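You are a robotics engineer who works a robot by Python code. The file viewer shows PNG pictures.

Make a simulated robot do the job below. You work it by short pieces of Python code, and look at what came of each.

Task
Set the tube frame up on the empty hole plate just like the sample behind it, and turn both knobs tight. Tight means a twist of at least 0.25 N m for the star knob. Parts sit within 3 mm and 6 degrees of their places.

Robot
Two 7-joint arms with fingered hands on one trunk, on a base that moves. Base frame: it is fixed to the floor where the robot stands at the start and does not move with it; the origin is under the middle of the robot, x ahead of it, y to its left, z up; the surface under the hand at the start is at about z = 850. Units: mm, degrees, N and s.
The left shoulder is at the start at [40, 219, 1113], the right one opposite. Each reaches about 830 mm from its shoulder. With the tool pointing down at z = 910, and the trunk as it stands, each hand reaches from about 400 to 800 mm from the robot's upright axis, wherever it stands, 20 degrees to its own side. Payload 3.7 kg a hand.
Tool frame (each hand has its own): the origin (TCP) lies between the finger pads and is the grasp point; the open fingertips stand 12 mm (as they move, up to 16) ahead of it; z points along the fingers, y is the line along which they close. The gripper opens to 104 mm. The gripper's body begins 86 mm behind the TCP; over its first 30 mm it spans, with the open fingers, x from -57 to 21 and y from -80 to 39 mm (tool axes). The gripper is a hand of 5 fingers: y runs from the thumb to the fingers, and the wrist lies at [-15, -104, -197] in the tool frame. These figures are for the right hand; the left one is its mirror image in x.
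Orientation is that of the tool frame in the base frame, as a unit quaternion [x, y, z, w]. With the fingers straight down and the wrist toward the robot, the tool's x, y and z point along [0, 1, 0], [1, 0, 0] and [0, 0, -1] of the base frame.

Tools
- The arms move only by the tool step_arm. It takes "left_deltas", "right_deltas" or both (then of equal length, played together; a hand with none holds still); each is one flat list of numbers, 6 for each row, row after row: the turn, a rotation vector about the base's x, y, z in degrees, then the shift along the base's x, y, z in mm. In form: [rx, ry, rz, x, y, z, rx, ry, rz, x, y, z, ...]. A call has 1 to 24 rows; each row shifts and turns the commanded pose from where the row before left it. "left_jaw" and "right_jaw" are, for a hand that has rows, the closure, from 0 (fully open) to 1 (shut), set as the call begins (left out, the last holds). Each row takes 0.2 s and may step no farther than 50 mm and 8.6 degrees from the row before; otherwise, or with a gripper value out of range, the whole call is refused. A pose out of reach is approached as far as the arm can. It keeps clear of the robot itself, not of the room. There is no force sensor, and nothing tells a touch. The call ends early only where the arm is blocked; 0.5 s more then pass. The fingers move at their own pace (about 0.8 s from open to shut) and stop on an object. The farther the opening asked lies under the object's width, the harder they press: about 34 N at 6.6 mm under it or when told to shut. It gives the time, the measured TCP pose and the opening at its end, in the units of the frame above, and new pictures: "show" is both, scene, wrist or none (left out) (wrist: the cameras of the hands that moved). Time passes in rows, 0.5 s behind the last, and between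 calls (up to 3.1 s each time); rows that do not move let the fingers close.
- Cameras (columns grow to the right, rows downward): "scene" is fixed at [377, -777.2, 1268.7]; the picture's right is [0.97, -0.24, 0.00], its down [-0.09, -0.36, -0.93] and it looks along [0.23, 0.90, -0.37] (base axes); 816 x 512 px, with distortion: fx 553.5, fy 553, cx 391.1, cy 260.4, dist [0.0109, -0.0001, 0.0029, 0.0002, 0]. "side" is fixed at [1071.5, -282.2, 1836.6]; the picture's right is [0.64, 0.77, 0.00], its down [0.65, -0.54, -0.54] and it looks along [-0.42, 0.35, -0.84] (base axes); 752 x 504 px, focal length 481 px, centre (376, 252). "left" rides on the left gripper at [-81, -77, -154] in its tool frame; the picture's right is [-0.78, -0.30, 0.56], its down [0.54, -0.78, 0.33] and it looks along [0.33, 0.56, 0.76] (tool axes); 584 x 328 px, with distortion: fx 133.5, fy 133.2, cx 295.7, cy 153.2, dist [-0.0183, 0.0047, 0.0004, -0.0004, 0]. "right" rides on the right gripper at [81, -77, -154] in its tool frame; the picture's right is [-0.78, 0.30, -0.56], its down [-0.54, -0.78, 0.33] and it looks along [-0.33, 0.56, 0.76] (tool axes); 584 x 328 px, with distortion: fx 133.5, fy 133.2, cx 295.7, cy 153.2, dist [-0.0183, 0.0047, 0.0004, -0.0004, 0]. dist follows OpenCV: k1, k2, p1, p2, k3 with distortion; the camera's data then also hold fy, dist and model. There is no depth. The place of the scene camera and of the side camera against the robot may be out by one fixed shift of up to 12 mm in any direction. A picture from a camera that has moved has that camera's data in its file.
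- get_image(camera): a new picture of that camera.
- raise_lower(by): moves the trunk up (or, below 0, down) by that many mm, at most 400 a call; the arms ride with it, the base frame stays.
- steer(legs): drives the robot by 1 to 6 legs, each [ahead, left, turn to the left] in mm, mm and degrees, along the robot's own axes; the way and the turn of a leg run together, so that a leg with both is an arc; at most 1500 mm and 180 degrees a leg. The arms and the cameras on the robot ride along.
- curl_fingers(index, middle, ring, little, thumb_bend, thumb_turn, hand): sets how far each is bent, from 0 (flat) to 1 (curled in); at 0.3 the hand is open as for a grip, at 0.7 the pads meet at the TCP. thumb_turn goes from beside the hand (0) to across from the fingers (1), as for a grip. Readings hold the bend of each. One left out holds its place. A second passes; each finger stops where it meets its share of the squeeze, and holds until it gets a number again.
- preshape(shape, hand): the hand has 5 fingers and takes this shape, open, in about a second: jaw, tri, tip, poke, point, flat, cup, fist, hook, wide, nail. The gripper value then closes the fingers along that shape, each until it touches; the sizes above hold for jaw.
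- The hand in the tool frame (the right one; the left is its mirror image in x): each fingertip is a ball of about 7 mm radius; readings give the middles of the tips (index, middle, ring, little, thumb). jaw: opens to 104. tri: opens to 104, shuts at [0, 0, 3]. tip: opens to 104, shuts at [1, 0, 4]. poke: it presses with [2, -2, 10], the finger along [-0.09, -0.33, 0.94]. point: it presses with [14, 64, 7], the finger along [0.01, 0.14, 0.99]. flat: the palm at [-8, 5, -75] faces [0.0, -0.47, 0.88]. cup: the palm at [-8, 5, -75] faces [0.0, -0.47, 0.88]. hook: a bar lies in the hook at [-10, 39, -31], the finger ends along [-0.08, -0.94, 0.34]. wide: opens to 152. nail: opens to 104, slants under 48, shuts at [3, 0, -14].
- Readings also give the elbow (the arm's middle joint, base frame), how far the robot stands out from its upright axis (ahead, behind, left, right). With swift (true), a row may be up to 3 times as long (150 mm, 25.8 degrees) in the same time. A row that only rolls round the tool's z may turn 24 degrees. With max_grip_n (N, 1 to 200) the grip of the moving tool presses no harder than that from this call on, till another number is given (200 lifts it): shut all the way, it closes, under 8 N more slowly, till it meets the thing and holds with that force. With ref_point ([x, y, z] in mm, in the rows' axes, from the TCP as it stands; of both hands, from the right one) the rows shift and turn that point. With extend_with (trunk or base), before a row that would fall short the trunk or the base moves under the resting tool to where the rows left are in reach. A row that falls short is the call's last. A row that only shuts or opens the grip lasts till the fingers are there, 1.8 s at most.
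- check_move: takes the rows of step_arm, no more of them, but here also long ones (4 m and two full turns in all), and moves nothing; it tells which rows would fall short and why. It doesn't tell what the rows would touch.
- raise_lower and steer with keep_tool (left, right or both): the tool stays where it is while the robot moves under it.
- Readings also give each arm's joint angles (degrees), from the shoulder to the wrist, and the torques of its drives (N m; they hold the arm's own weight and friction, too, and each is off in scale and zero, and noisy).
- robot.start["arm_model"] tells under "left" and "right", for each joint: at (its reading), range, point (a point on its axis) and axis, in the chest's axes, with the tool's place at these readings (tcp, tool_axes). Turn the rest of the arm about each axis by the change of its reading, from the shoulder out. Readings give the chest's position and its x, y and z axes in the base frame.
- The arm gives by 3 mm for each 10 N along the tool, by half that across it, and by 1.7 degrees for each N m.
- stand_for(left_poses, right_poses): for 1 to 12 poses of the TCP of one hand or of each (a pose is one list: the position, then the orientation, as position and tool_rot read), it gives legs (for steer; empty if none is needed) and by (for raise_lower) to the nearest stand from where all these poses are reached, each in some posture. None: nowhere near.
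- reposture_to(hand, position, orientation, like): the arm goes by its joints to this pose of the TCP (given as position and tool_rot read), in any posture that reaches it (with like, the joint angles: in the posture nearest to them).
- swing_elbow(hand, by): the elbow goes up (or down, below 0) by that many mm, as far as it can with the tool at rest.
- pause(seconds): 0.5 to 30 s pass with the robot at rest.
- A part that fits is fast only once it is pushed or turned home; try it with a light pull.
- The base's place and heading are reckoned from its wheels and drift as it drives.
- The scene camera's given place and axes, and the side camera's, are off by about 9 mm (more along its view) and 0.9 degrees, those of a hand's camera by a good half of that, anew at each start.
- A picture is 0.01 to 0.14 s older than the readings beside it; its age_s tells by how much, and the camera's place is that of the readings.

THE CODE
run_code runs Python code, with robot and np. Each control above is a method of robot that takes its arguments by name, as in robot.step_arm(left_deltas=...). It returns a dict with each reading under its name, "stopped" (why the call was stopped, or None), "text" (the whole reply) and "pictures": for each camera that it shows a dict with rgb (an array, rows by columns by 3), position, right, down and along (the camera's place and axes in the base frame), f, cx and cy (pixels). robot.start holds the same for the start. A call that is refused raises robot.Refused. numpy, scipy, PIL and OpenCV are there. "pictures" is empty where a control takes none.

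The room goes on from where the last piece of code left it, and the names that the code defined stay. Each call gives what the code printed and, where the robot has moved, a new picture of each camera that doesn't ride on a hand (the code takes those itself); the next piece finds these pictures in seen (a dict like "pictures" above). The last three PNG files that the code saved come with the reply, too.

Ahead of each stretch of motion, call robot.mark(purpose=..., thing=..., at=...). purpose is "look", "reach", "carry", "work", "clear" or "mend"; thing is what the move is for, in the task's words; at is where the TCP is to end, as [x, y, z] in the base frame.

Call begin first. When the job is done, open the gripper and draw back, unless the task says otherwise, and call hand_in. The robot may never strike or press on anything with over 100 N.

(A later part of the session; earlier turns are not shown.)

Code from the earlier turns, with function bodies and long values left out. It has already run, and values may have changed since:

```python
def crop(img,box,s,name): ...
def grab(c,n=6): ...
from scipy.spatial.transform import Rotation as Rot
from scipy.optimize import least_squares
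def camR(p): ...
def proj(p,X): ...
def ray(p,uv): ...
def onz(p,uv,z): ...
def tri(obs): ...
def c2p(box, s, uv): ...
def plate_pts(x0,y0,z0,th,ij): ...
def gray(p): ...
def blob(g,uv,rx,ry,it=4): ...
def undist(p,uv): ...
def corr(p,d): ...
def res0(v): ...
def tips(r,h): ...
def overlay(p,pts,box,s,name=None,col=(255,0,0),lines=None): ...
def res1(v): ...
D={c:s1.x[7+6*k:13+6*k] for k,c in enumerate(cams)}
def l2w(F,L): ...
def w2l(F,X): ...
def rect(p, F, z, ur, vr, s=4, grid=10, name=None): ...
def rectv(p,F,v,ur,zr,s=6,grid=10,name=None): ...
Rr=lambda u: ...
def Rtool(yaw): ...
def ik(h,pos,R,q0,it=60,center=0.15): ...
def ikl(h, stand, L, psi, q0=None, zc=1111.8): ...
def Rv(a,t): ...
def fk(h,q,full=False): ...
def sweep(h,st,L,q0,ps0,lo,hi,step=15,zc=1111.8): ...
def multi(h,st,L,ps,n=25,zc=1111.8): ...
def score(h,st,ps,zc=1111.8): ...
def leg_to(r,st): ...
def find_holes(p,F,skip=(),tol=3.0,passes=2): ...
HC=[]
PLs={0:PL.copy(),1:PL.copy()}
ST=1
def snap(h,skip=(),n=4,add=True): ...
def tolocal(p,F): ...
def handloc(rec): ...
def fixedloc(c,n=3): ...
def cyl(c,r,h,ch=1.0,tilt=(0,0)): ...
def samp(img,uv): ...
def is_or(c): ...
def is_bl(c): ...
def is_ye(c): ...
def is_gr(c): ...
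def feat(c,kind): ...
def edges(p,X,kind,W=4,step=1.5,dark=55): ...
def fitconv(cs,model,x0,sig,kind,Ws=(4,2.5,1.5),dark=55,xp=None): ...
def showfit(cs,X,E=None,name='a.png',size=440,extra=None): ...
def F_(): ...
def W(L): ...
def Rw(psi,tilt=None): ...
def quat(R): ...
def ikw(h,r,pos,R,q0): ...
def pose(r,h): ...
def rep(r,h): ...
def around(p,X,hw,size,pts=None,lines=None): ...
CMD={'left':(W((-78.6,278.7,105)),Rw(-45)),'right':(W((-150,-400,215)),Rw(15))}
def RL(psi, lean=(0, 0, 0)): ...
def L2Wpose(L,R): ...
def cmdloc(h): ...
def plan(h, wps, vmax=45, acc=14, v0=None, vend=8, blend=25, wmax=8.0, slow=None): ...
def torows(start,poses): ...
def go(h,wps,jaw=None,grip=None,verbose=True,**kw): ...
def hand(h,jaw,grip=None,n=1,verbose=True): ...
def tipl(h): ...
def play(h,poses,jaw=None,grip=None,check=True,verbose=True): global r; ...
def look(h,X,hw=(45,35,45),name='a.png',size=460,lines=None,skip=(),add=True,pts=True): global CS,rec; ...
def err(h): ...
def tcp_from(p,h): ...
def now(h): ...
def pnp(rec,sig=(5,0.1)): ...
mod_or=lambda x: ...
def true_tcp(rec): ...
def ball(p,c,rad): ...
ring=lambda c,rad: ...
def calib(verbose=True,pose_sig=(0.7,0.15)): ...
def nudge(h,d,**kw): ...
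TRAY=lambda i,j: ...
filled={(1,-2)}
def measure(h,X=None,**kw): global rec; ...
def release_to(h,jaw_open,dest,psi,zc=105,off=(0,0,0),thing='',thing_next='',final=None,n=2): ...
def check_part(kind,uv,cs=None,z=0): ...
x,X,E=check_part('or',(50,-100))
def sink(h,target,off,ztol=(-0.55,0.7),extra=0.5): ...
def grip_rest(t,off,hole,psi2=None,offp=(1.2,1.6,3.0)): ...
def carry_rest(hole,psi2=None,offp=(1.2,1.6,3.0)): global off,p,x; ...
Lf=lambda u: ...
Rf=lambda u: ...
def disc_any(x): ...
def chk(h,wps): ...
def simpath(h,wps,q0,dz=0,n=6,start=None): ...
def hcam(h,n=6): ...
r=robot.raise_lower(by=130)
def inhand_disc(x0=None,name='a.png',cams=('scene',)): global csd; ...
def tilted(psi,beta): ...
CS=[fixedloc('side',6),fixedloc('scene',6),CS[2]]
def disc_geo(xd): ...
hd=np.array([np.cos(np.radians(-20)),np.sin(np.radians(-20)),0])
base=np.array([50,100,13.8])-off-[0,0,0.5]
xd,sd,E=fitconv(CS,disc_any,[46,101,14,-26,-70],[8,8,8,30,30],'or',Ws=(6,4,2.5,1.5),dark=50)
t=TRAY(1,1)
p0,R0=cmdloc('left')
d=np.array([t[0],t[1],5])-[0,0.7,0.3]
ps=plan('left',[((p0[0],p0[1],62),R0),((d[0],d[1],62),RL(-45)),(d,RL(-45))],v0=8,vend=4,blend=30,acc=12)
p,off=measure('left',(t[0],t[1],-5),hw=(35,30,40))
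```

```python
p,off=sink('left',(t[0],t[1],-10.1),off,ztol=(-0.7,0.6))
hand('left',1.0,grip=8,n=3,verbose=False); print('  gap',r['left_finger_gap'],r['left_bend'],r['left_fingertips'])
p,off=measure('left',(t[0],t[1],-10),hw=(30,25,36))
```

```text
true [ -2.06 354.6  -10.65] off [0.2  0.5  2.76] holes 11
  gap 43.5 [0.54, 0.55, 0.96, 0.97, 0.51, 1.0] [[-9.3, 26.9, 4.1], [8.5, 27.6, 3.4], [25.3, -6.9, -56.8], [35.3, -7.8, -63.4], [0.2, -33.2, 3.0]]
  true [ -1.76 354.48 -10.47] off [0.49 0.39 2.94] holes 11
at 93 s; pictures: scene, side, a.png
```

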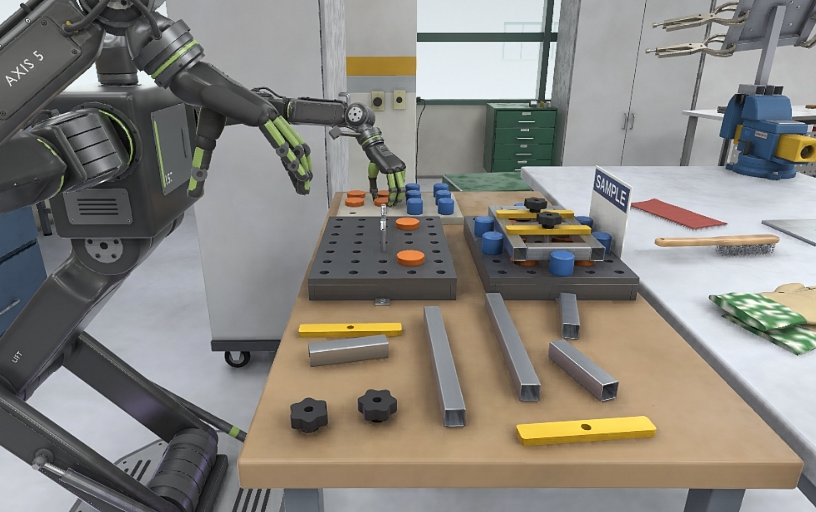

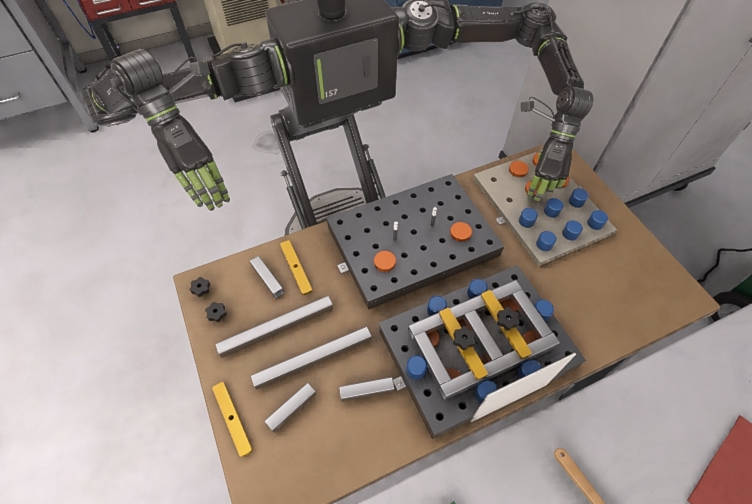

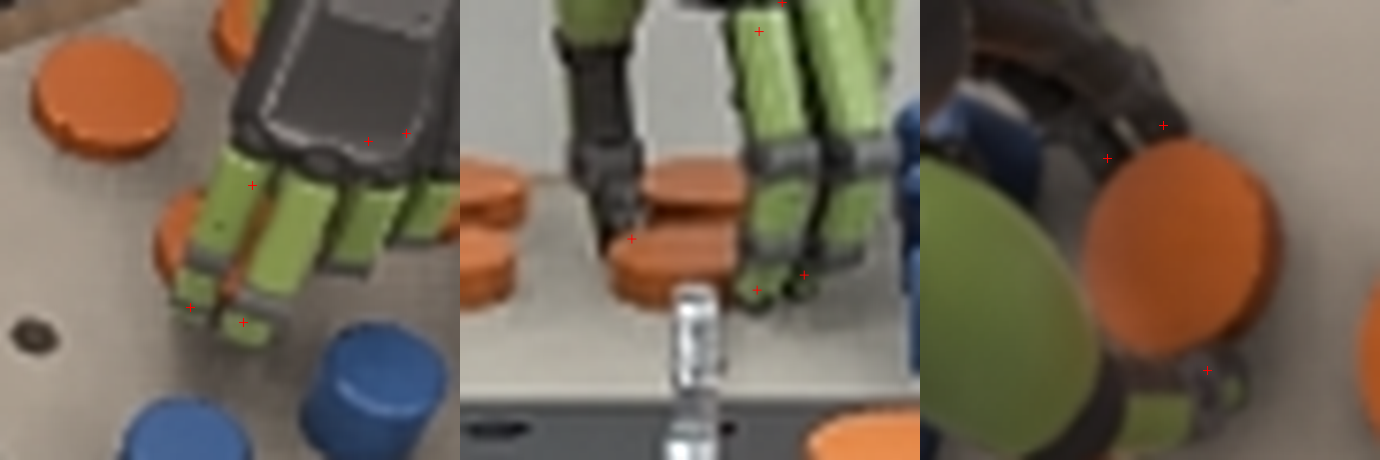

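```python
p0,R0=CMD['left']; play('left',[(p0+[0,0,0.7],R0)]*3,verbose=False); print('  gap',r['left_finger_gap'],r['left_bend'],r['left_fingertips'])
p,off=measure('left')
```

```text
gap 41.5 [0.55, 0.55, 1.0, 1.0, 0.53, 1.0] [[-7.8, 25.9, 4.5], [9.0, 26.2, 3.3], [24.2, -5.8, -63.7], [35.8, -6.9, -68.9], [-0.4, -32.3, 3.2]]
  true [ -1.7  354.39 -10.33] off [0.55 0.3  2.38] holes 11
at 94 s; pictures: scene, side
```

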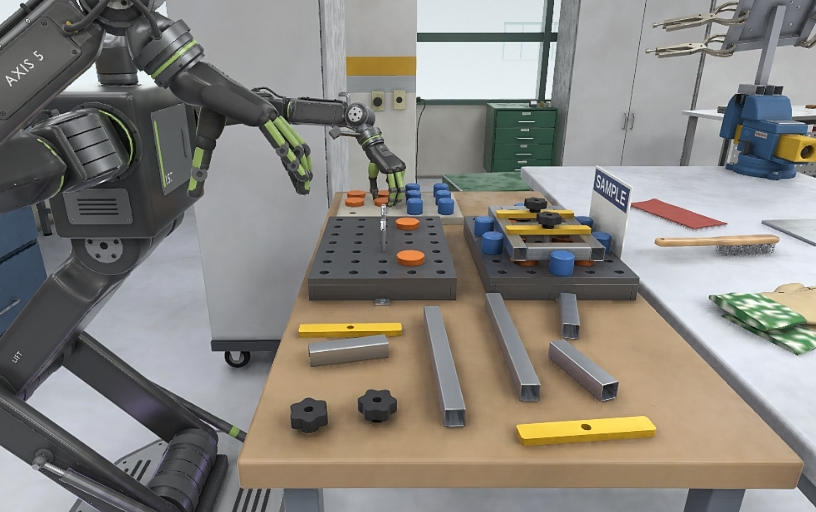

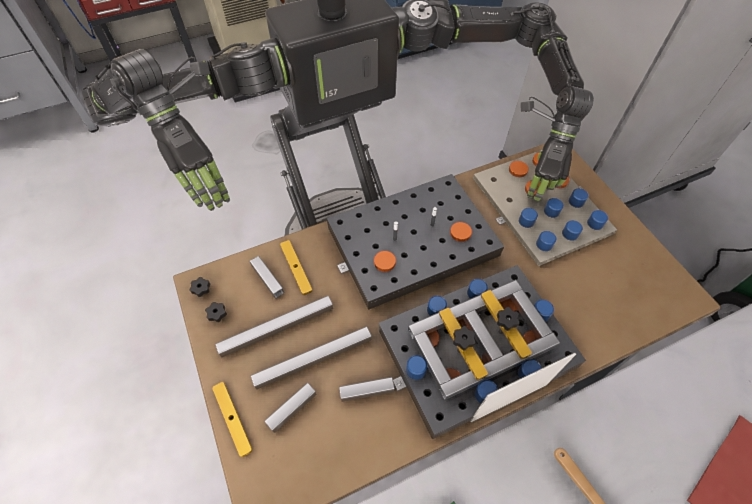

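```python
def carry_rest(hole,lane,psi2=None,offp=(1.3,0.8,2.6),zl=50,inhand=(0,0)):
    global x,p,off
    robot.mark(purpose='carry',thing='orange rest',at=W((hole[0],hole[1],13)).tolist())
    p0,R0=cmdloc('left'); R1=R0 if psi2 is None else RL(psi2); d=np.array([hole[0]-inhand[0],hole[1]-inhand[1],35])-offp
    wps=[((p0[0],p0[1],zl),R0)]+[((u,v,zl),R1) for u,v in lane]+[((d[0],d[1],zl-3),R1),(d,R1)]
    go('left',wps,v0=2.0,acc=6,vmax=32,vend=4,blend=28); print('  ',r['left_fingertips'])
    if r['left_finger_gap']<30: raise RuntimeError('lost')
    p,off=measure('left',(hole[0],hole[1],20),hw=(30,30,40))
    x,X,E=check_part('or',p[:2]+inhand,z=p[2]-13.5); showfit(CS,X,E,'b.png')
def seat(h,hole,x,kind='or',z0=1.0,below=0.6):
    global p,off
    p0,R0=cmdloc(h); n=Rot.from_rotvec(np.radians([x[3],x[4],0])).apply([0,0,1])
    tip=x[:3]-6*n; d=np.array([hole[0]-tip[0],hole[1]-tip[1],0]); print('  shift',d)
    go(h,[(p0+d+[0,0,-(x[2]-15)],R0),(p0+d+[0,0,-(x[2]-z0)-below],R0)],vend=3,acc=5,slow=6,blend=3,verbose=False); print('  gap',r[h+'_finger_gap'])
    p,off=measure(h,(hole[0],hole[1],8),hw=(30,30,40))
    x2,X,E=check_part(kind,hole,z=z0+1); showfit(CS,X,E,'b.png'); return x2
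carry_rest((50,0),[(66,200),(68,40)],inhand=(-1.5,1.5))
```

```text
left t 98.7 stop None pos [49.44 -2.26 33.43] psi -45.19 z-lean [0. 0.] gap 41.0 q [ 86.  27. -84.  93.  73. -60.  24.] bend [0.55, 0.56, 1.0, 1.0, 0.52, 1.0]
   rows 19 err [-0.76  0.04  1.03]
   [[-8.2, 25.9, 4.0], [9.0, 26.2, 3.3], [24.6, -3.7, -65.2], [37.0, -5.1, -69.3], [-0.5, -32.8, 3.3]]
  true [50.26 -2.12 34.54] off [0.06 0.18 2.14] holes 23
  part [48.76 -0.62] [48.65 -0.85 21.66  1.85 -2.68] [0.29 0.24 0.34 1.19 1.  ] [7, 16, 48]
at 99 s; pictures: scene, side, a.png, b.png
```

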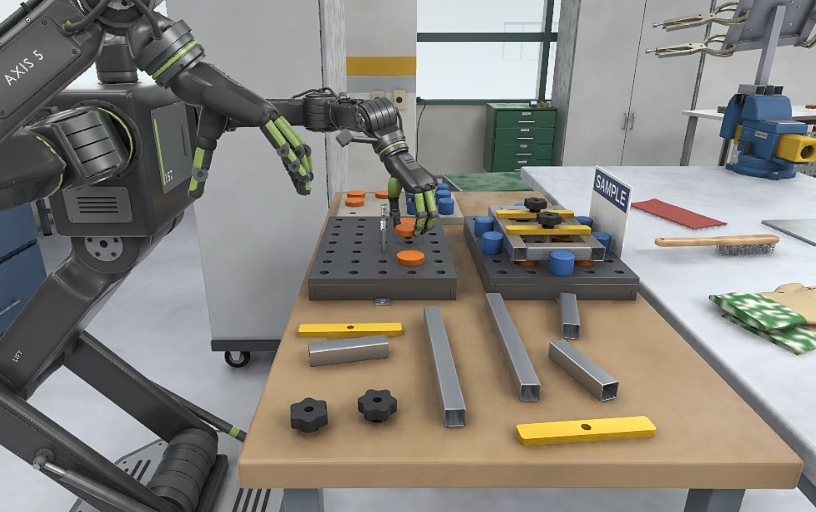

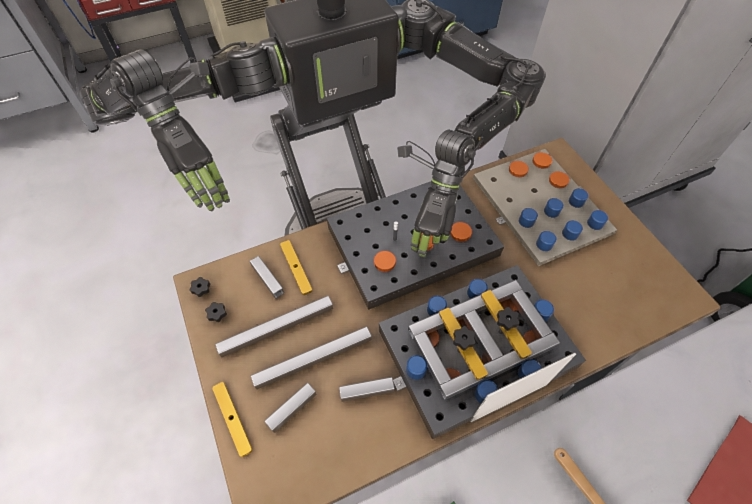

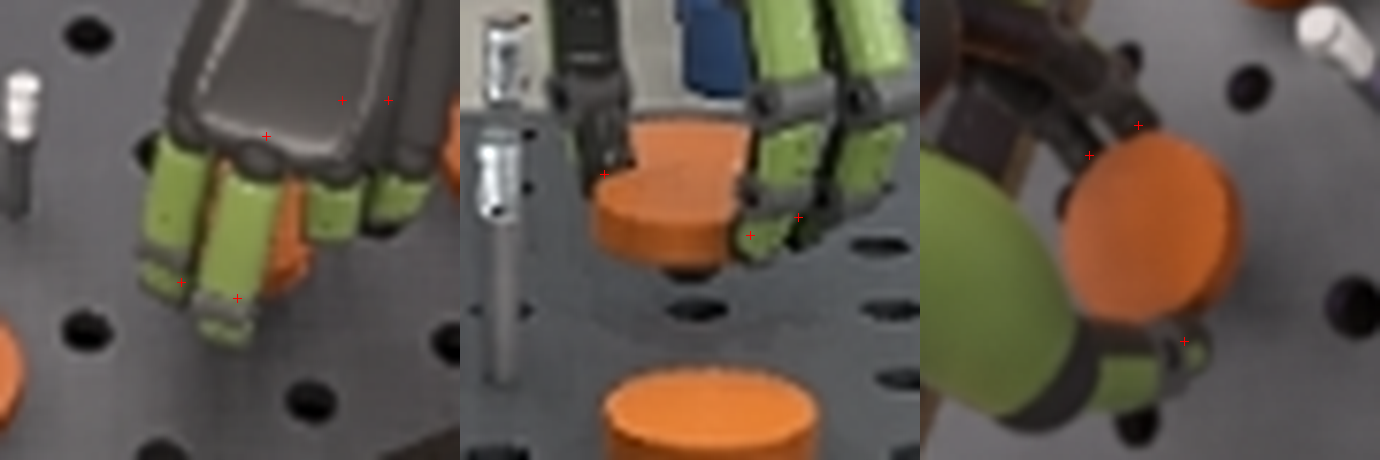

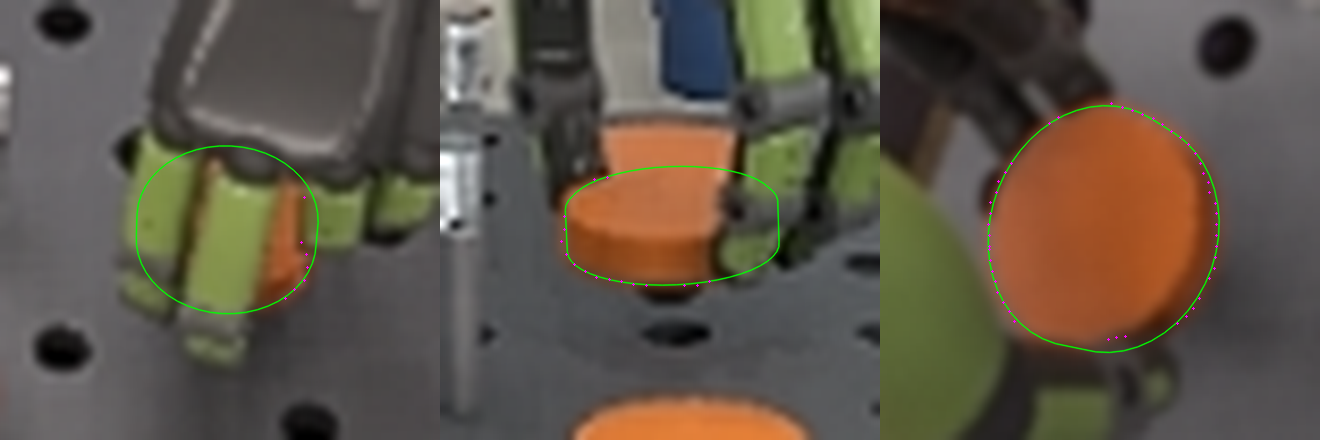

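```python
def finish_rest(hole,x,nxt,psi=-45,zc=85,thing_next='orange rest',zh=5,zf=-10,jaw=0.43,offn=(0,0.7,2.3)):
    global p,off
    xx=x.copy(); xx[3:5]-=(1.3,-1.2)
    x2=seat('left',hole,xx)
    if x2[2]>2.6 or np.hypot(x2[0]-hole[0],x2[1]-hole[1])>2: raise RuntimeError('not seated')
    filled.add((hole[0]//50,hole[1]//50))
    release_to('left',jaw,(nxt[0],nxt[1],zh),psi,zc=zc,off=offn,thing='orange rest',thing_next=thing_next,final=(nxt[0],nxt[1],zf))
    p,off=measure('left',(nxt[0],nxt[1],-5),hw=(35,30,40))
    check_part('or',hole,CS[:2])
t=TRAY(1,2)
finish_rest((50,0),x,t)
```

```text
shift [1.19 0.79 0.  ]
  gap 41.2
  true [52.53 -1.66 14.09] off [ 1.14 -0.15  2.95] holes 20
  part (50, 0) [50.76 -0.46  1.24 -0.08 -1.13] [0.33 0.3  0.26 0.79 1.14] [6, 26, 33]
  opened 60.2
left t 105.1 stop None pos [ -0.72 430.7    4.23] psi -45.19 z-lean [-0.04 -0.16] gap 59.3 q [ 72.  78. -72.  83. 112. -63. -47.] bend [0.47, 0.47, 0.95, 0.96, 0.47, 1.0]
   rows 16 err [1.88 0.7  1.53]
  true [ -1.5  431.28   5.42] off [1.1  1.28 2.72] holes 5
  part (50, 0) [49.68  0.39  0.98  0.23 -0.05] [0.28 0.37 0.27 0.68 0.99] [44, 44]
at 105 s; pictures: scene, side, b.png, a.png
```

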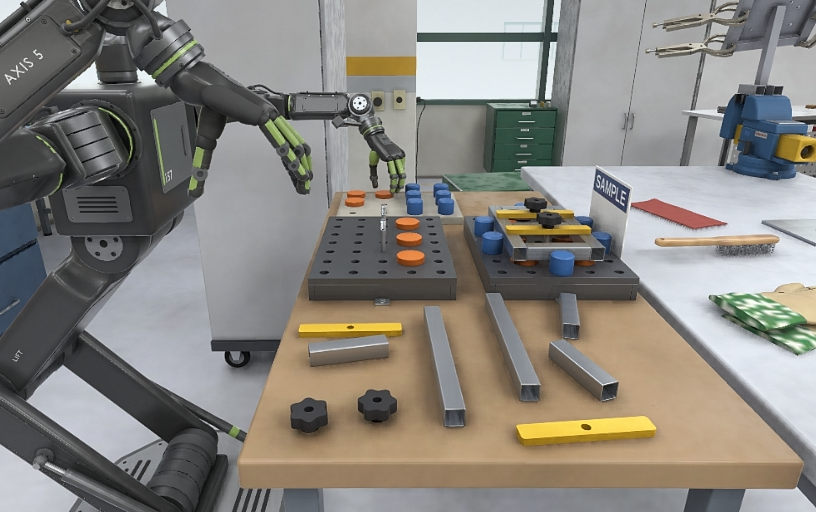

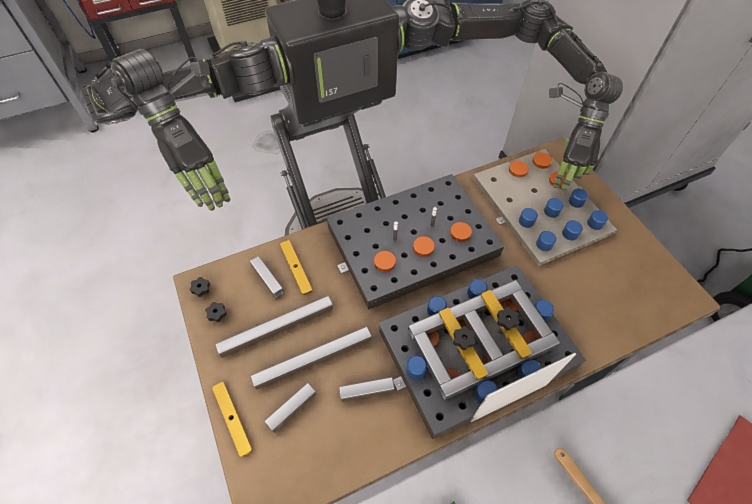

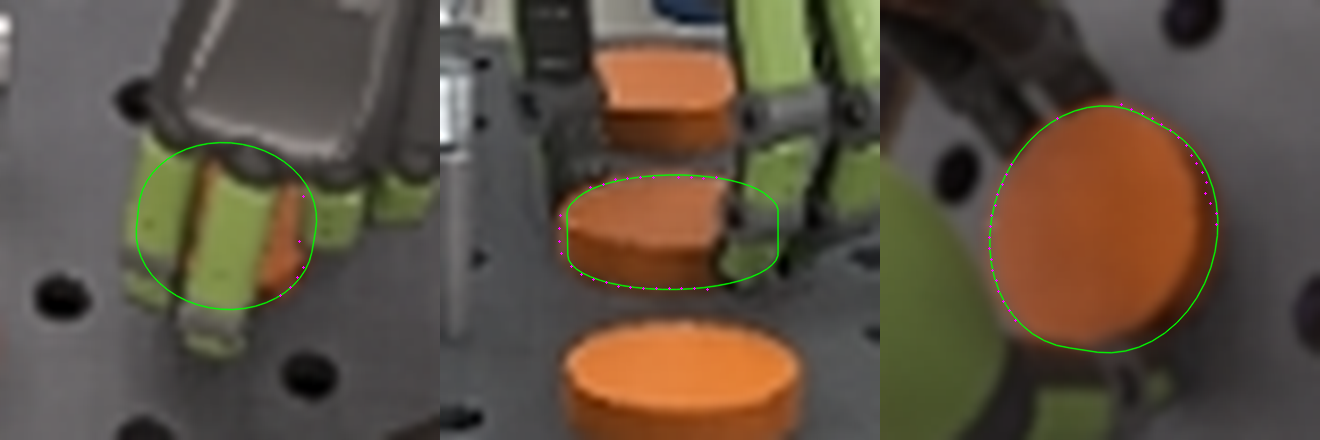

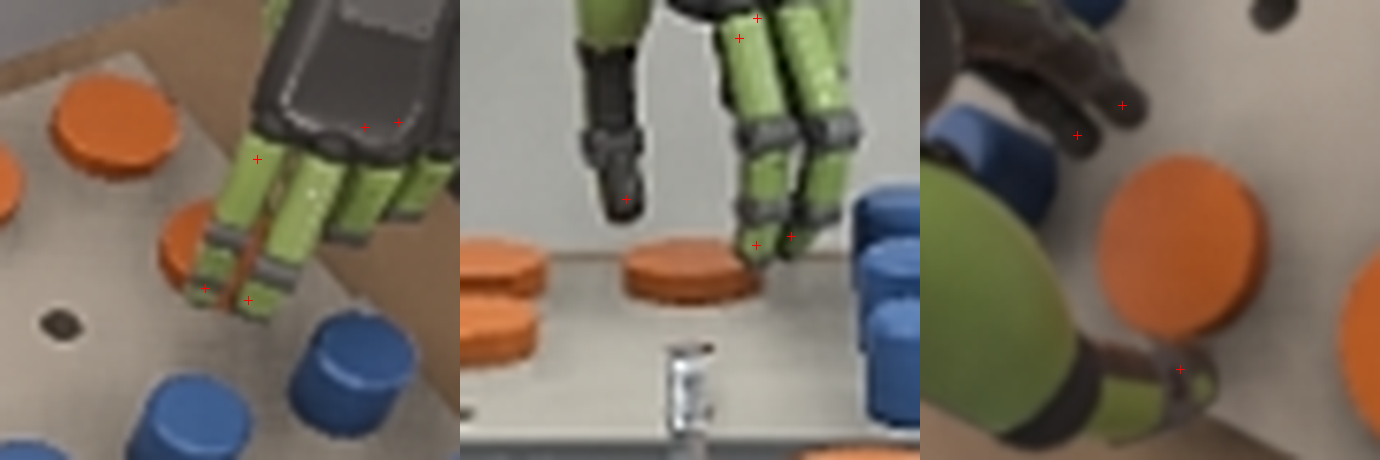

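```python
empty=[(0,0),(1,0),(1,1)]; TZ=-23.0
def find_pts(p,F,Ls,tol=3.5):
    g=gray(p); ang=np.linspace(0,2*np.pi,24,endpoint=False); o=[]
    for Lc in Ls:
        X=l2w(F,Lc)
        if (X[0]-p['position'])@p['along']<60: continue
        rg=proj(p,l2w(F,np.array(Lc)+np.c_[8*np.cos(ang),8*np.sin(ang),0*ang])); u=proj(p,X)[0]; cen=rg.mean(0); Cv=np.cov((rg-cen).T)*2
        if np.sqrt(np.linalg.eigvalsh(Cv)[0])<1.2: continue
        Ci=np.linalg.inv(Cv+np.eye(2)*2.0); R=int(np.sqrt(np.linalg.eigvalsh(Cv)[1]+2)*2.2)+2; uv=cen.copy(); ok=True
        for k in range(5):
            x0,y0=int(round(uv[0])),int(round(uv[1]))
            if x0-R<0 or y0-R<0 or x0+R+1>g.shape[1] or y0+R+1>g.shape[0]: ok=False;break
            ys,xs=np.mgrid[y0-R:y0+R+1,x0-R:x0+R+1]; w=g[y0-R:y0+R+1,x0-R:x0+R+1]
            dv=np.stack([xs-uv[0],ys-uv[1]],-1); d=np.sqrt(np.einsum('...i,ij,...j',dv,Ci,dv))
            rr=w[(d>1.3)&(d<1.8)]; bg=np.median(rr); dark=np.percentile(w[d<1],25)
            if bg-dark<15: ok=False;break
            ww=np.clip((bg-w)/(bg-dark)-0.25,0,0.45)*(d<1.4)
            if ww.sum()==0: ok=False;break
            uv=np.array([(ww*xs).sum(),(ww*ys).sum()])/ww.sum()
        if not ok or (np.percentile(rr,95)-np.percentile(rr,5))>0.5*(bg-dark): continue
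        ar=ww.sum()/0.45/(np.pi*np.sqrt(np.linalg.det(Cv)))
        if 0.55<ar<1.6 and np.linalg.norm(uv-cen)<tol: o.append((np.array(Lc,float),uv-(cen-u)))
    return o
def pnp(rec,sig=(5,0.1)):
    F=PLs[rec['st']]; d0=D[rec['h']]
    Ls=np.array([(o[0][0]*50,o[0][1]*50,0) for o in rec['o']]+[o[0] for o in rec.get('o2',[])],float).reshape(-1,3); uv=np.array([o[1] for o in rec['o']]+[o[1] for o in rec.get('o2',[])]).reshape(-1,2)
    def res(e): return np.r_[(proj(corr(rec['p'],d0+e),l2w(F,Ls))-uv).ravel()/0.15 if len(Ls) else [],e/np.repeat(sig,3)]
    s=least_squares(res,np.zeros(6),loss='soft_l1',f_scale=2); rec['res']=s.fun[:-6].reshape(-1,2)*0.15
    return tolocal(corr(rec['p'],d0+s.x),F),s.x,np.sqrt(np.diag(np.linalg.inv(s.jac.T@s.jac)))
def handloc(rec): return pnp(rec,(1.0,0.15))[0]
for k,g in enumerate(HC):
    if g['h']!='left' or k<10: continue
    p1=true_tcp(g)[0]
    if p1[1]<250: continue
    g['o2']=find_pts(corr(g['p'],D['left']),F_(),[(*TRAY(*e),TZ) for e in empty]); p2=true_tcp(g)[0]
    print(k,len(g['o']),len(g['o2']),p1,p2,g['res'][len(g['o']):].round(2).tolist(),pnp(g,(1.5,.15))[2][:3])
```

```text
10 19 0 [-78.84 278.28 -10.48] [-78.84 278.28 -10.48] [] [0.35 0.27 0.34]
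11 24 0 [-79.08 279.72  45.92] [-79.08 279.72  45.92] [] [0.41 0.28 0.38]
12 19 0 [-79.02 279.16  -8.34] [-79.02 279.16  -8.34] [] [0.36 0.28 0.35]
13 19 0 [-77.99 278.79  -8.76] [-77.99 278.79  -8.76] [] [0.35 0.27 0.34]
14 19 0 [-78.38 278.63  -9.13] [-78.38 278.63  -9.13] [] [0.35 0.27 0.34]
15 20 0 [-78.26 278.5   -1.24] [-78.26 278.5   -1.24] [] [0.36 0.27 0.34]
18 20 1 [ -2.42 277.97   4.29] [ -2.2  277.84   4.23] [[-0.41, -0.28]] [0.29 0.21 0.23]
19 17 1 [ -2.33 278.48  -8.55] [ -2.11 278.43  -8.47] [[-0.4, -0.14]] [0.31 0.22 0.22]
22 13 2 [ -2.95 354.61   7.51] [ -2.43 354.34   7.86] [[-0.27, -0.24], [-0.3, -0.13]] [0.41 0.28 0.37]
23 11 2 [ -2.06 354.6  -10.65] [ -1.58 354.25 -10.13] [[-0.16, -0.32], [-0.3, -0.16]] [0.38 0.33 0.38]
24 11 2 [ -1.76 354.48 -10.47] [ -1.28 354.03 -10.07] [[-0.18, -0.32], [-0.22, -0.18]] [0.37 0.33 0.38]
25 11 2 [ -1.7  354.39 -10.33] [ -1.25 353.92  -9.94] [[-0.16, -0.3], [-0.22, -0.2]] [0.37 0.33 0.38]
28 5 3 [ -1.5  431.28   5.42] [ -0.87 430.58   6.1 ] [[-0.04, -0.23], [-0.08, -0.09], [-0.09, 0.07]] [0.46 0.36 0.51]
at 105 s; pictures: none, as the robot has not moved
```

```python
TOFF=np.array([-0.5,0.45,-0.45])
def snap(h,skip=(),n=4,add=True):
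    p=grab(h,n); q=corr(p,D[h]); o=find_holes(q,PLs[ST],skip)
    rec=dict(h=h,p=p,o=o,st=ST,cmd=CMD[h])
    if w2l(F_(),p['position'])[0][1]>200: rec['o2']=find_pts(q,F_(),[np.array((*TRAY(*e),TZ))+TOFF for e in empty])
    if add and len(o)>=4: HC.append(rec)
    return rec
def grip_rest(t,ij):
    global p,off
    p,off=measure('left')
    p,off=sink('left',(t[0],t[1],-10.1),off,ztol=(-0.7,0.55),extra=0.2)
    hand('left',1.0,grip=8,n=5,verbose=False); print('  gap',r['left_finger_gap'],r['left_bend'],r['left_fingertips'])
    for k in range(2):
        if r['left_finger_gap']>42.8 or r['left_bend'][2]<0.985:
            p0,R0=CMD['left']; play('left',[(p0+[0,0,0.7],R0)]*3,verbose=False); print('  eased: gap',r['left_finger_gap'],r['left_bend'],r['left_fingertips'])
    p,off=measure('left')
    if not (36<r['left_finger_gap']<43.5 and p[2]<-9.3): raise RuntimeError('grip doubtful')
    empty.append(ij); return np.array(t)-p[:2]
ih=grip_rest(t,(1,2)); print(ih)
carry_rest((-50,-100),[(-64,230),(-68,-70)],inhand=ih,offp=(-0.4,0.6,2.0))
```

```text
true [ -1.46 431.19   5.64] off [1.14 1.19 2.94] holes 5
  true [ -3.35 430.86  -9.69] off [0.39 1.34 3.55] holes 3
  gap 42.4 [0.54, 0.54, 1.0, 1.0, 0.54, 1.0] [[-9.3, 27.1, 4.2], [8.7, 28.3, 3.7], [24.8, -6.7, -63.0], [35.7, -7.2, -67.9], [0.0, -30.8, 2.2]]
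  true [ -3.02 429.94  -9.95] off [0.72 0.43 3.29] holes 5
[0.42 0.76]
left t 114.4 stop None pos [ -48.78 -101.67   33.73] psi -45.19 z-lean [0. 0.] gap 41.5 q [ 84.  14. -83. 105.  59. -71.  48.] bend [0.54, 0.54, 1.0, 1.0, 0.53, 1.0]
   rows 24 err [ 1.24 -0.31  0.73]
   [[-8.5, 27.2, 3.5], [8.1, 26.4, 3.5], [25.5, -4.7, -65.1], [37.4, -4.5, -70.5], [0.0, -30.8, 2.2]]
  true [ -48.09 -101.67   35.41] off [ 1.93 -0.31  2.41] holes 11
  part [ -47.67 -100.91] [-47.49 -99.85  21.61   1.63  -1.61] [0.23 0.25 0.24 0.72 0.92] [10, 27, 43]
at 114 s; pictures: scene, side, a.png, b.png
```

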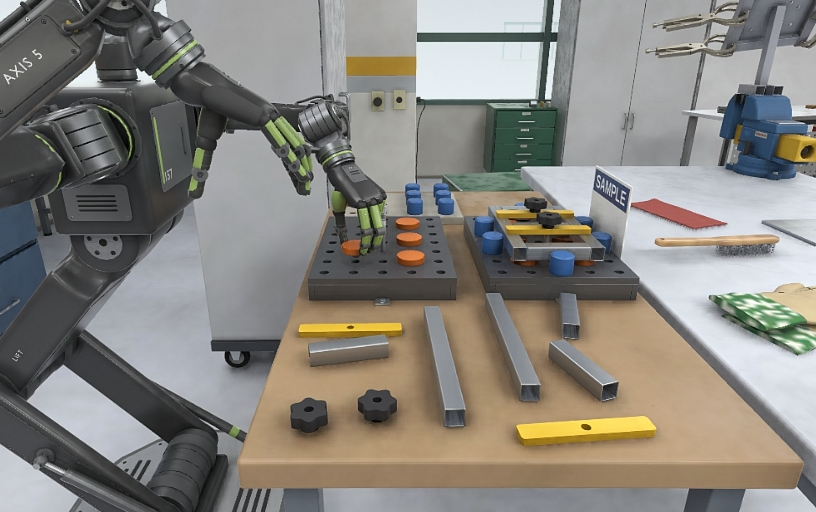

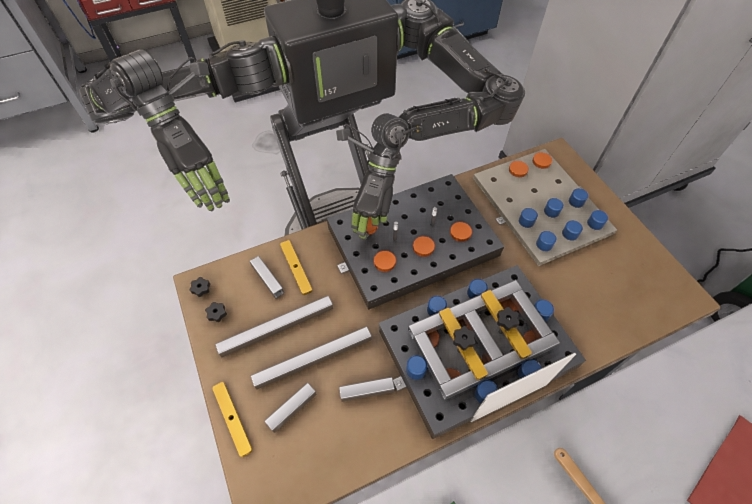

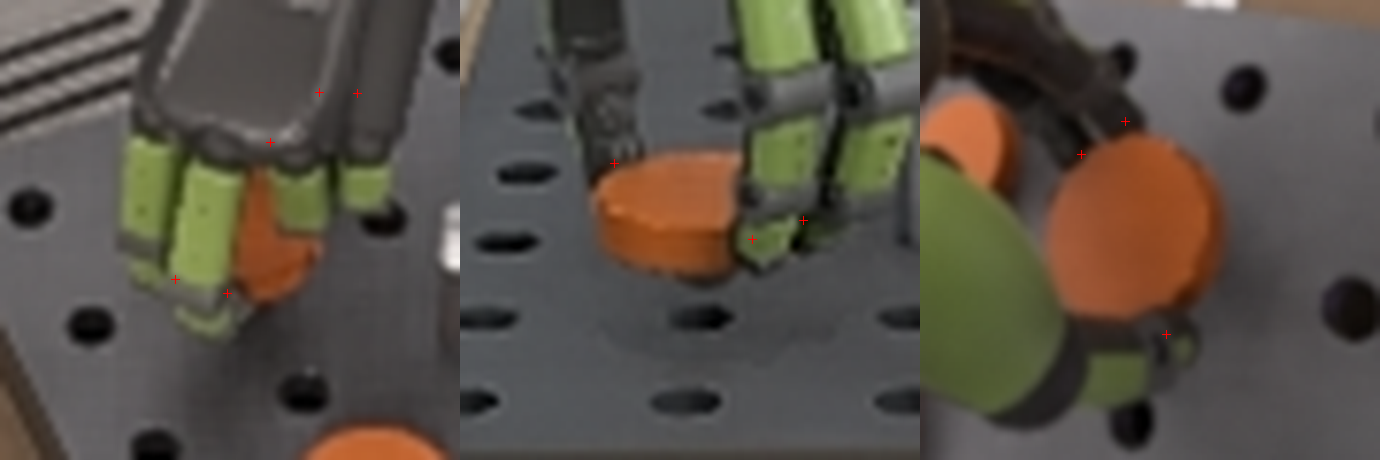

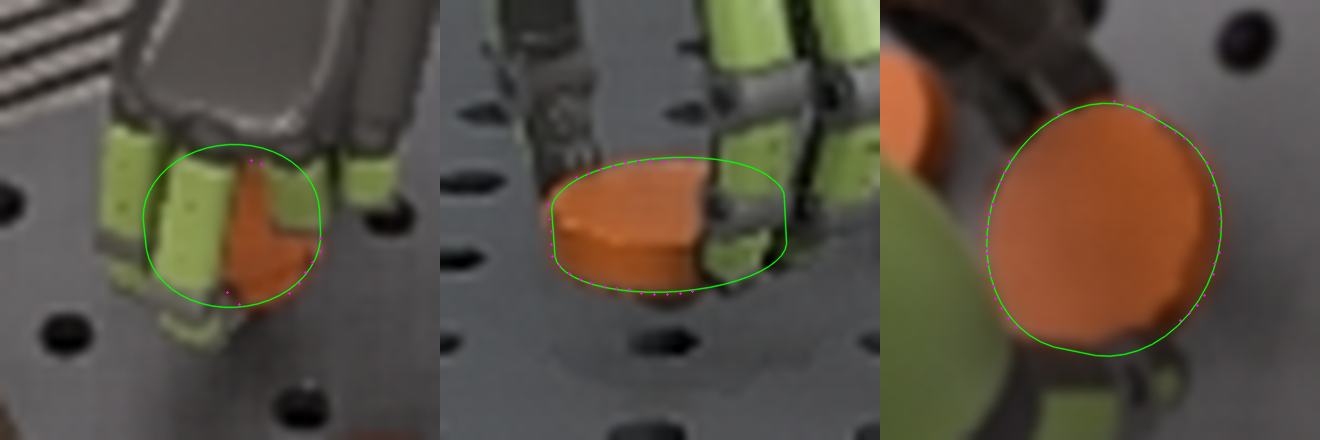

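```python
t=TRAY(0,1)
finish_rest((-50,-100),x,t,offn=(0,1.0,2.6))
ih=grip_rest(t,(0,1)); print(ih)
carry_rest((-50,0),[(-68,230),(-68,35)],psi2=-35,inhand=ih,offp=(1.2,0,2.3))
```

```text
shift [-2.55 -0.18  0.  ]
  gap 41.6
  true [ -50.92 -102.18   14.86] off [ 1.65 -0.64  3.07] holes 10
  part (-50, -100) [ -49.84 -100.37    1.46    1.22   -1.08] [0.27 0.3  0.22 0.68 1.13] [8, 27, 35]
  opened 59.8
left t 121.5 stop None pos [-77.02 352.     3.93] psi -45.19 z-lean [0. 0.] gap 59.8 q [ 66.  89. -71. 112. 105. -52. -28.] bend [0.47, 0.47, 0.95, 0.96, 0.47, 1.0]
   rows 16 err [ 1.58 -1.7   1.53]
  true [-77.66 352.13   6.84] off [ 0.94 -1.57  4.44] holes 13
  part (-50, -100) [ -50.66 -100.03    1.04    0.77    0.96] [0.26 0.4  0.26 0.61 0.94] [43, 49]
  true [-77.67 352.13   6.84] off [ 0.93 -1.57  4.44] holes 13
  true [-78.41 354.56 -10.49] off [ 1.12 -1.71  4.24] holes 10
  gap 42.9 [0.54, 0.54, 0.97, 0.98, 0.53, 1.0] [[-9.3, 28.1, 3.3], [7.9, 28.2, 4.2], [25.3, -7.3, -58.4], [35.6, -8.3, -64.5], [-0.1, -31.5, 3.2]]
  eased: gap 43.0 [0.54, 0.55, 1.0, 1.0, 0.54, 1.0] [[-9.3, 28.1, 3.3], [8.6, 26.4, 3.3], [25.0, -5.5, -64.8], [37.2, -5.8, -69.7], [-0.1, -31.5, 3.2]]
  eased: gap 42.8 [0.54, 0.54, 1.0, 1.0, 0.53, 1.0] [[-9.3, 28.1, 3.3], [8.6, 26.4, 3.3], [25.3, -5.1, -66.1], [37.5, -5.5, -71.2], [-0.1, -31.5, 3.2]]
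  true [-78.82 355.09 -10.53] off [ 0.71 -1.18  2.81] holes 10
[ 0.22 -0.39]
left t 130.6 stop None pos [-50.17  -1.97  32.73] psi -35.44 z-lean [0.09 0.06] gap 41.4 q [ 78.  30. -76. 119.  56. -78.  51.] bend [0.54, 0.55, 1.0, 1.0, 0.53, 1.0]
   rows 18 err [ 1.25 -2.37  0.03]
   [[-9.3, 28.1, 3.3], [9.0, 26.9, 4.2], [25.1, -4.7, -65.1], [37.5, -5.5, -71.2], [-0.4, -31.5, 3.4]]
  true [-50.1   -0.5   34.83] off [ 1.32 -0.9   2.13] holes 17
  part [-49.88  -0.9 ] [-50.55  -0.64  21.44   1.6   -1.39] [0.29 0.26 0.26 0.84 0.94] [7, 25, 42]
at 131 s; pictures: scene, side, a.png, b.png
```

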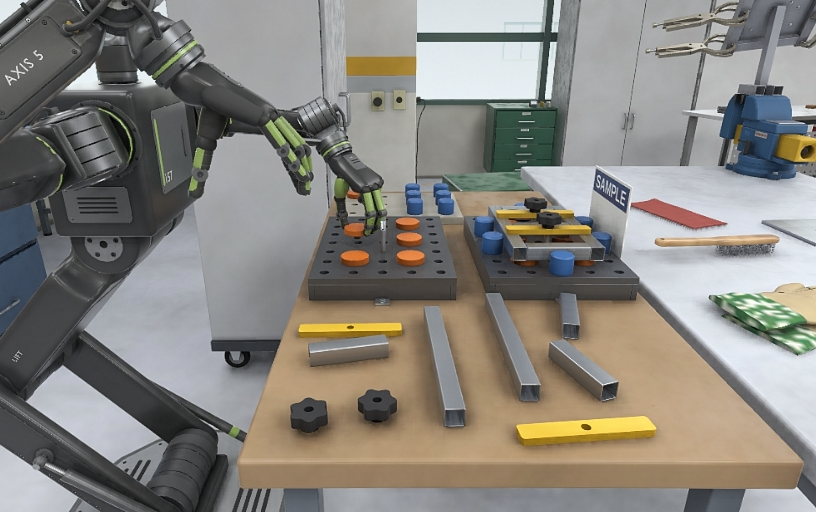

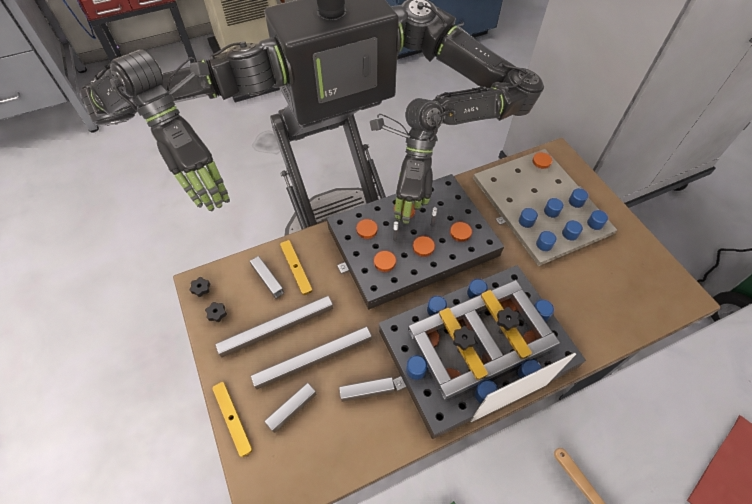

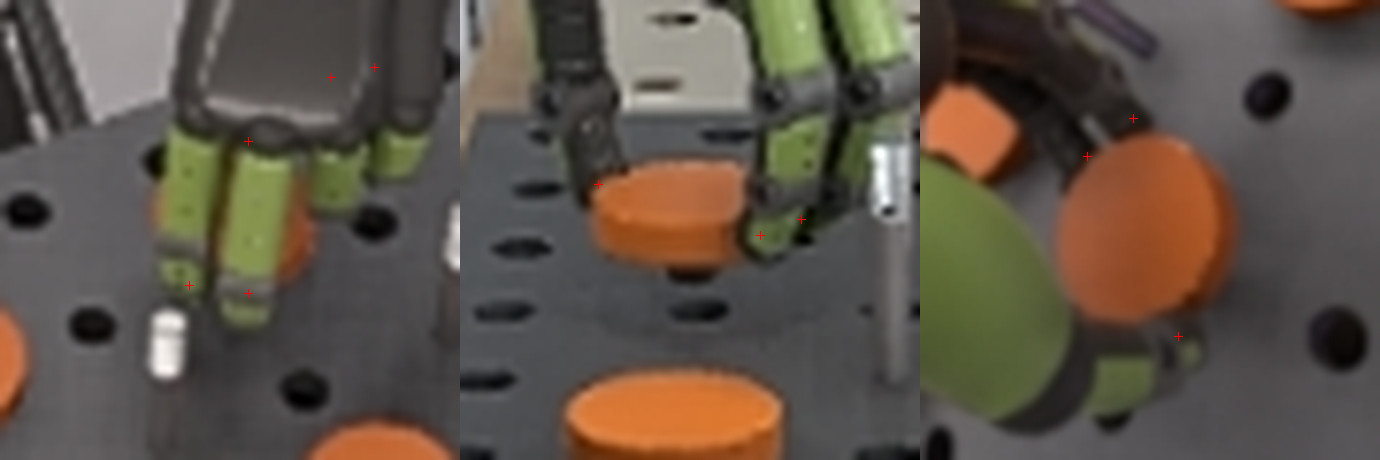

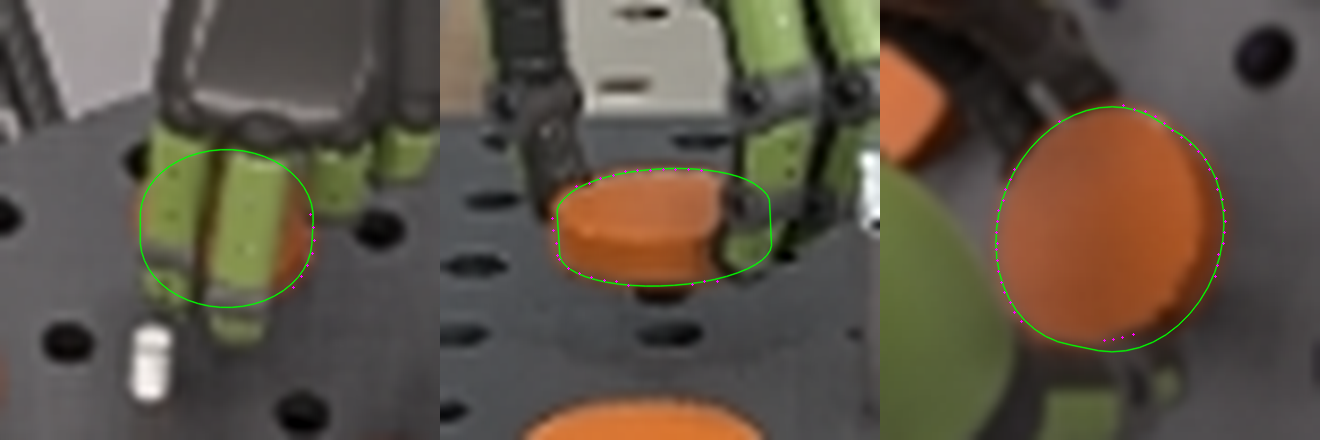

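```python
def grip_rest(t,ij):
    global p,off
    p,off=sink('left',(t[0],t[1],-10.1),off,ztol=(-0.7,0.55),extra=0.2)
    hand('left',1.0,grip=8,n=6,verbose=False); print('  gap',r['left_finger_gap'],r['left_bend'],r['left_fingertips'])
    for k in range(2):
        if r['left_finger_gap']>43.6 or r['left_bend'][2]<0.975:
            p0,R0=CMD['left']; play('left',[(p0+[0,0,0.7],R0)]*3,verbose=False); print('  eased: gap',r['left_finger_gap'],r['left_bend'],r['left_fingertips'])
    p,off=measure('left')
    if not (36<r['left_finger_gap']<43.7 and p[2]<-9.3): raise RuntimeError('grip doubtful')
    empty.append(ij); return np.array(t)-p[:2]
t=TRAY(0,2)
finish_rest((-50,0),x,t,offn=(0.8,0,3.5))
ih=grip_rest(t,(0,2)); print(ih)
carry_rest((-50,100),[(-66,230)],psi2=-35,inhand=ih,offp=(1.2,-0.6,2.3))
```

```text
shift [0.53 0.61 0.  ]
  gap 41.8
  true [-49.42   0.14  14.32] off [ 1.47 -0.87  2.66] holes 16
  part (-50, 0) [-49.57   0.23   1.23   0.78   0.49] [0.29 0.26 0.24 0.69 1.08] [6, 28, 39]
  opened 60.3
left t 137.8 stop None pos [-78.07 428.35   1.93] psi -45.08 z-lean [ 0.11 -0.2 ] gap 60.3 q [ 59.  92. -66. 100. 116. -56. -46.] bend [0.47, 0.47, 0.95, 0.96, 0.47, 1.0]
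   rows 16 err [ 1.33 -2.35  0.43]
  true [-78.77 429.21   3.66] off [ 0.63 -1.49  2.16] holes 7
  part (-50, 0) [-50.94   1.04   1.02   0.53  -0.64] [0.28 0.42 0.27 0.65 1.04] [42, 44]
  true [-78.35 431.51  -9.93] off [ 0.88 -0.68  2.53] holes 6
  gap 42.5 [0.54, 0.54, 1.0, 1.0, 0.53, 1.0] [[-9.3, 27.8, 4.2], [8.4, 27.6, 3.8], [24.7, -7.5, -63.4], [35.6, -8.6, -67.1], [0.1, -30.8, 2.4]]
  true [-78.49 431.59  -9.95] off [ 0.73 -0.6   2.51] holes 6
[-0.11 -0.89]
left t 145.2 stop None pos [-48.04 101.73  33.23] psi -35.33 z-lean [0.09 0.06] gap 41.4 q [ 73.  49. -69. 125.  62. -73.  39.] bend [0.54, 0.54, 1.0, 1.0, 0.53, 1.0]
   rows 17 err [3.05 0.24 0.53]
   [[-9.3, 27.8, 4.2], [9.3, 27.7, 4.2], [25.2, -4.8, -64.7], [38.2, -4.2, -69.8], [0.1, -30.8, 2.4]]
  true [-48.58 101.91  35.06] off [2.51 0.42 2.36] holes 17
  part [-48.69 101.02] [-49.36 101.24  21.72   1.82  -1.25] [0.28 0.24 0.28 0.8  1.01] [5, 27, 45]
at 145 s; pictures: scene, side, a.png, b.png
```

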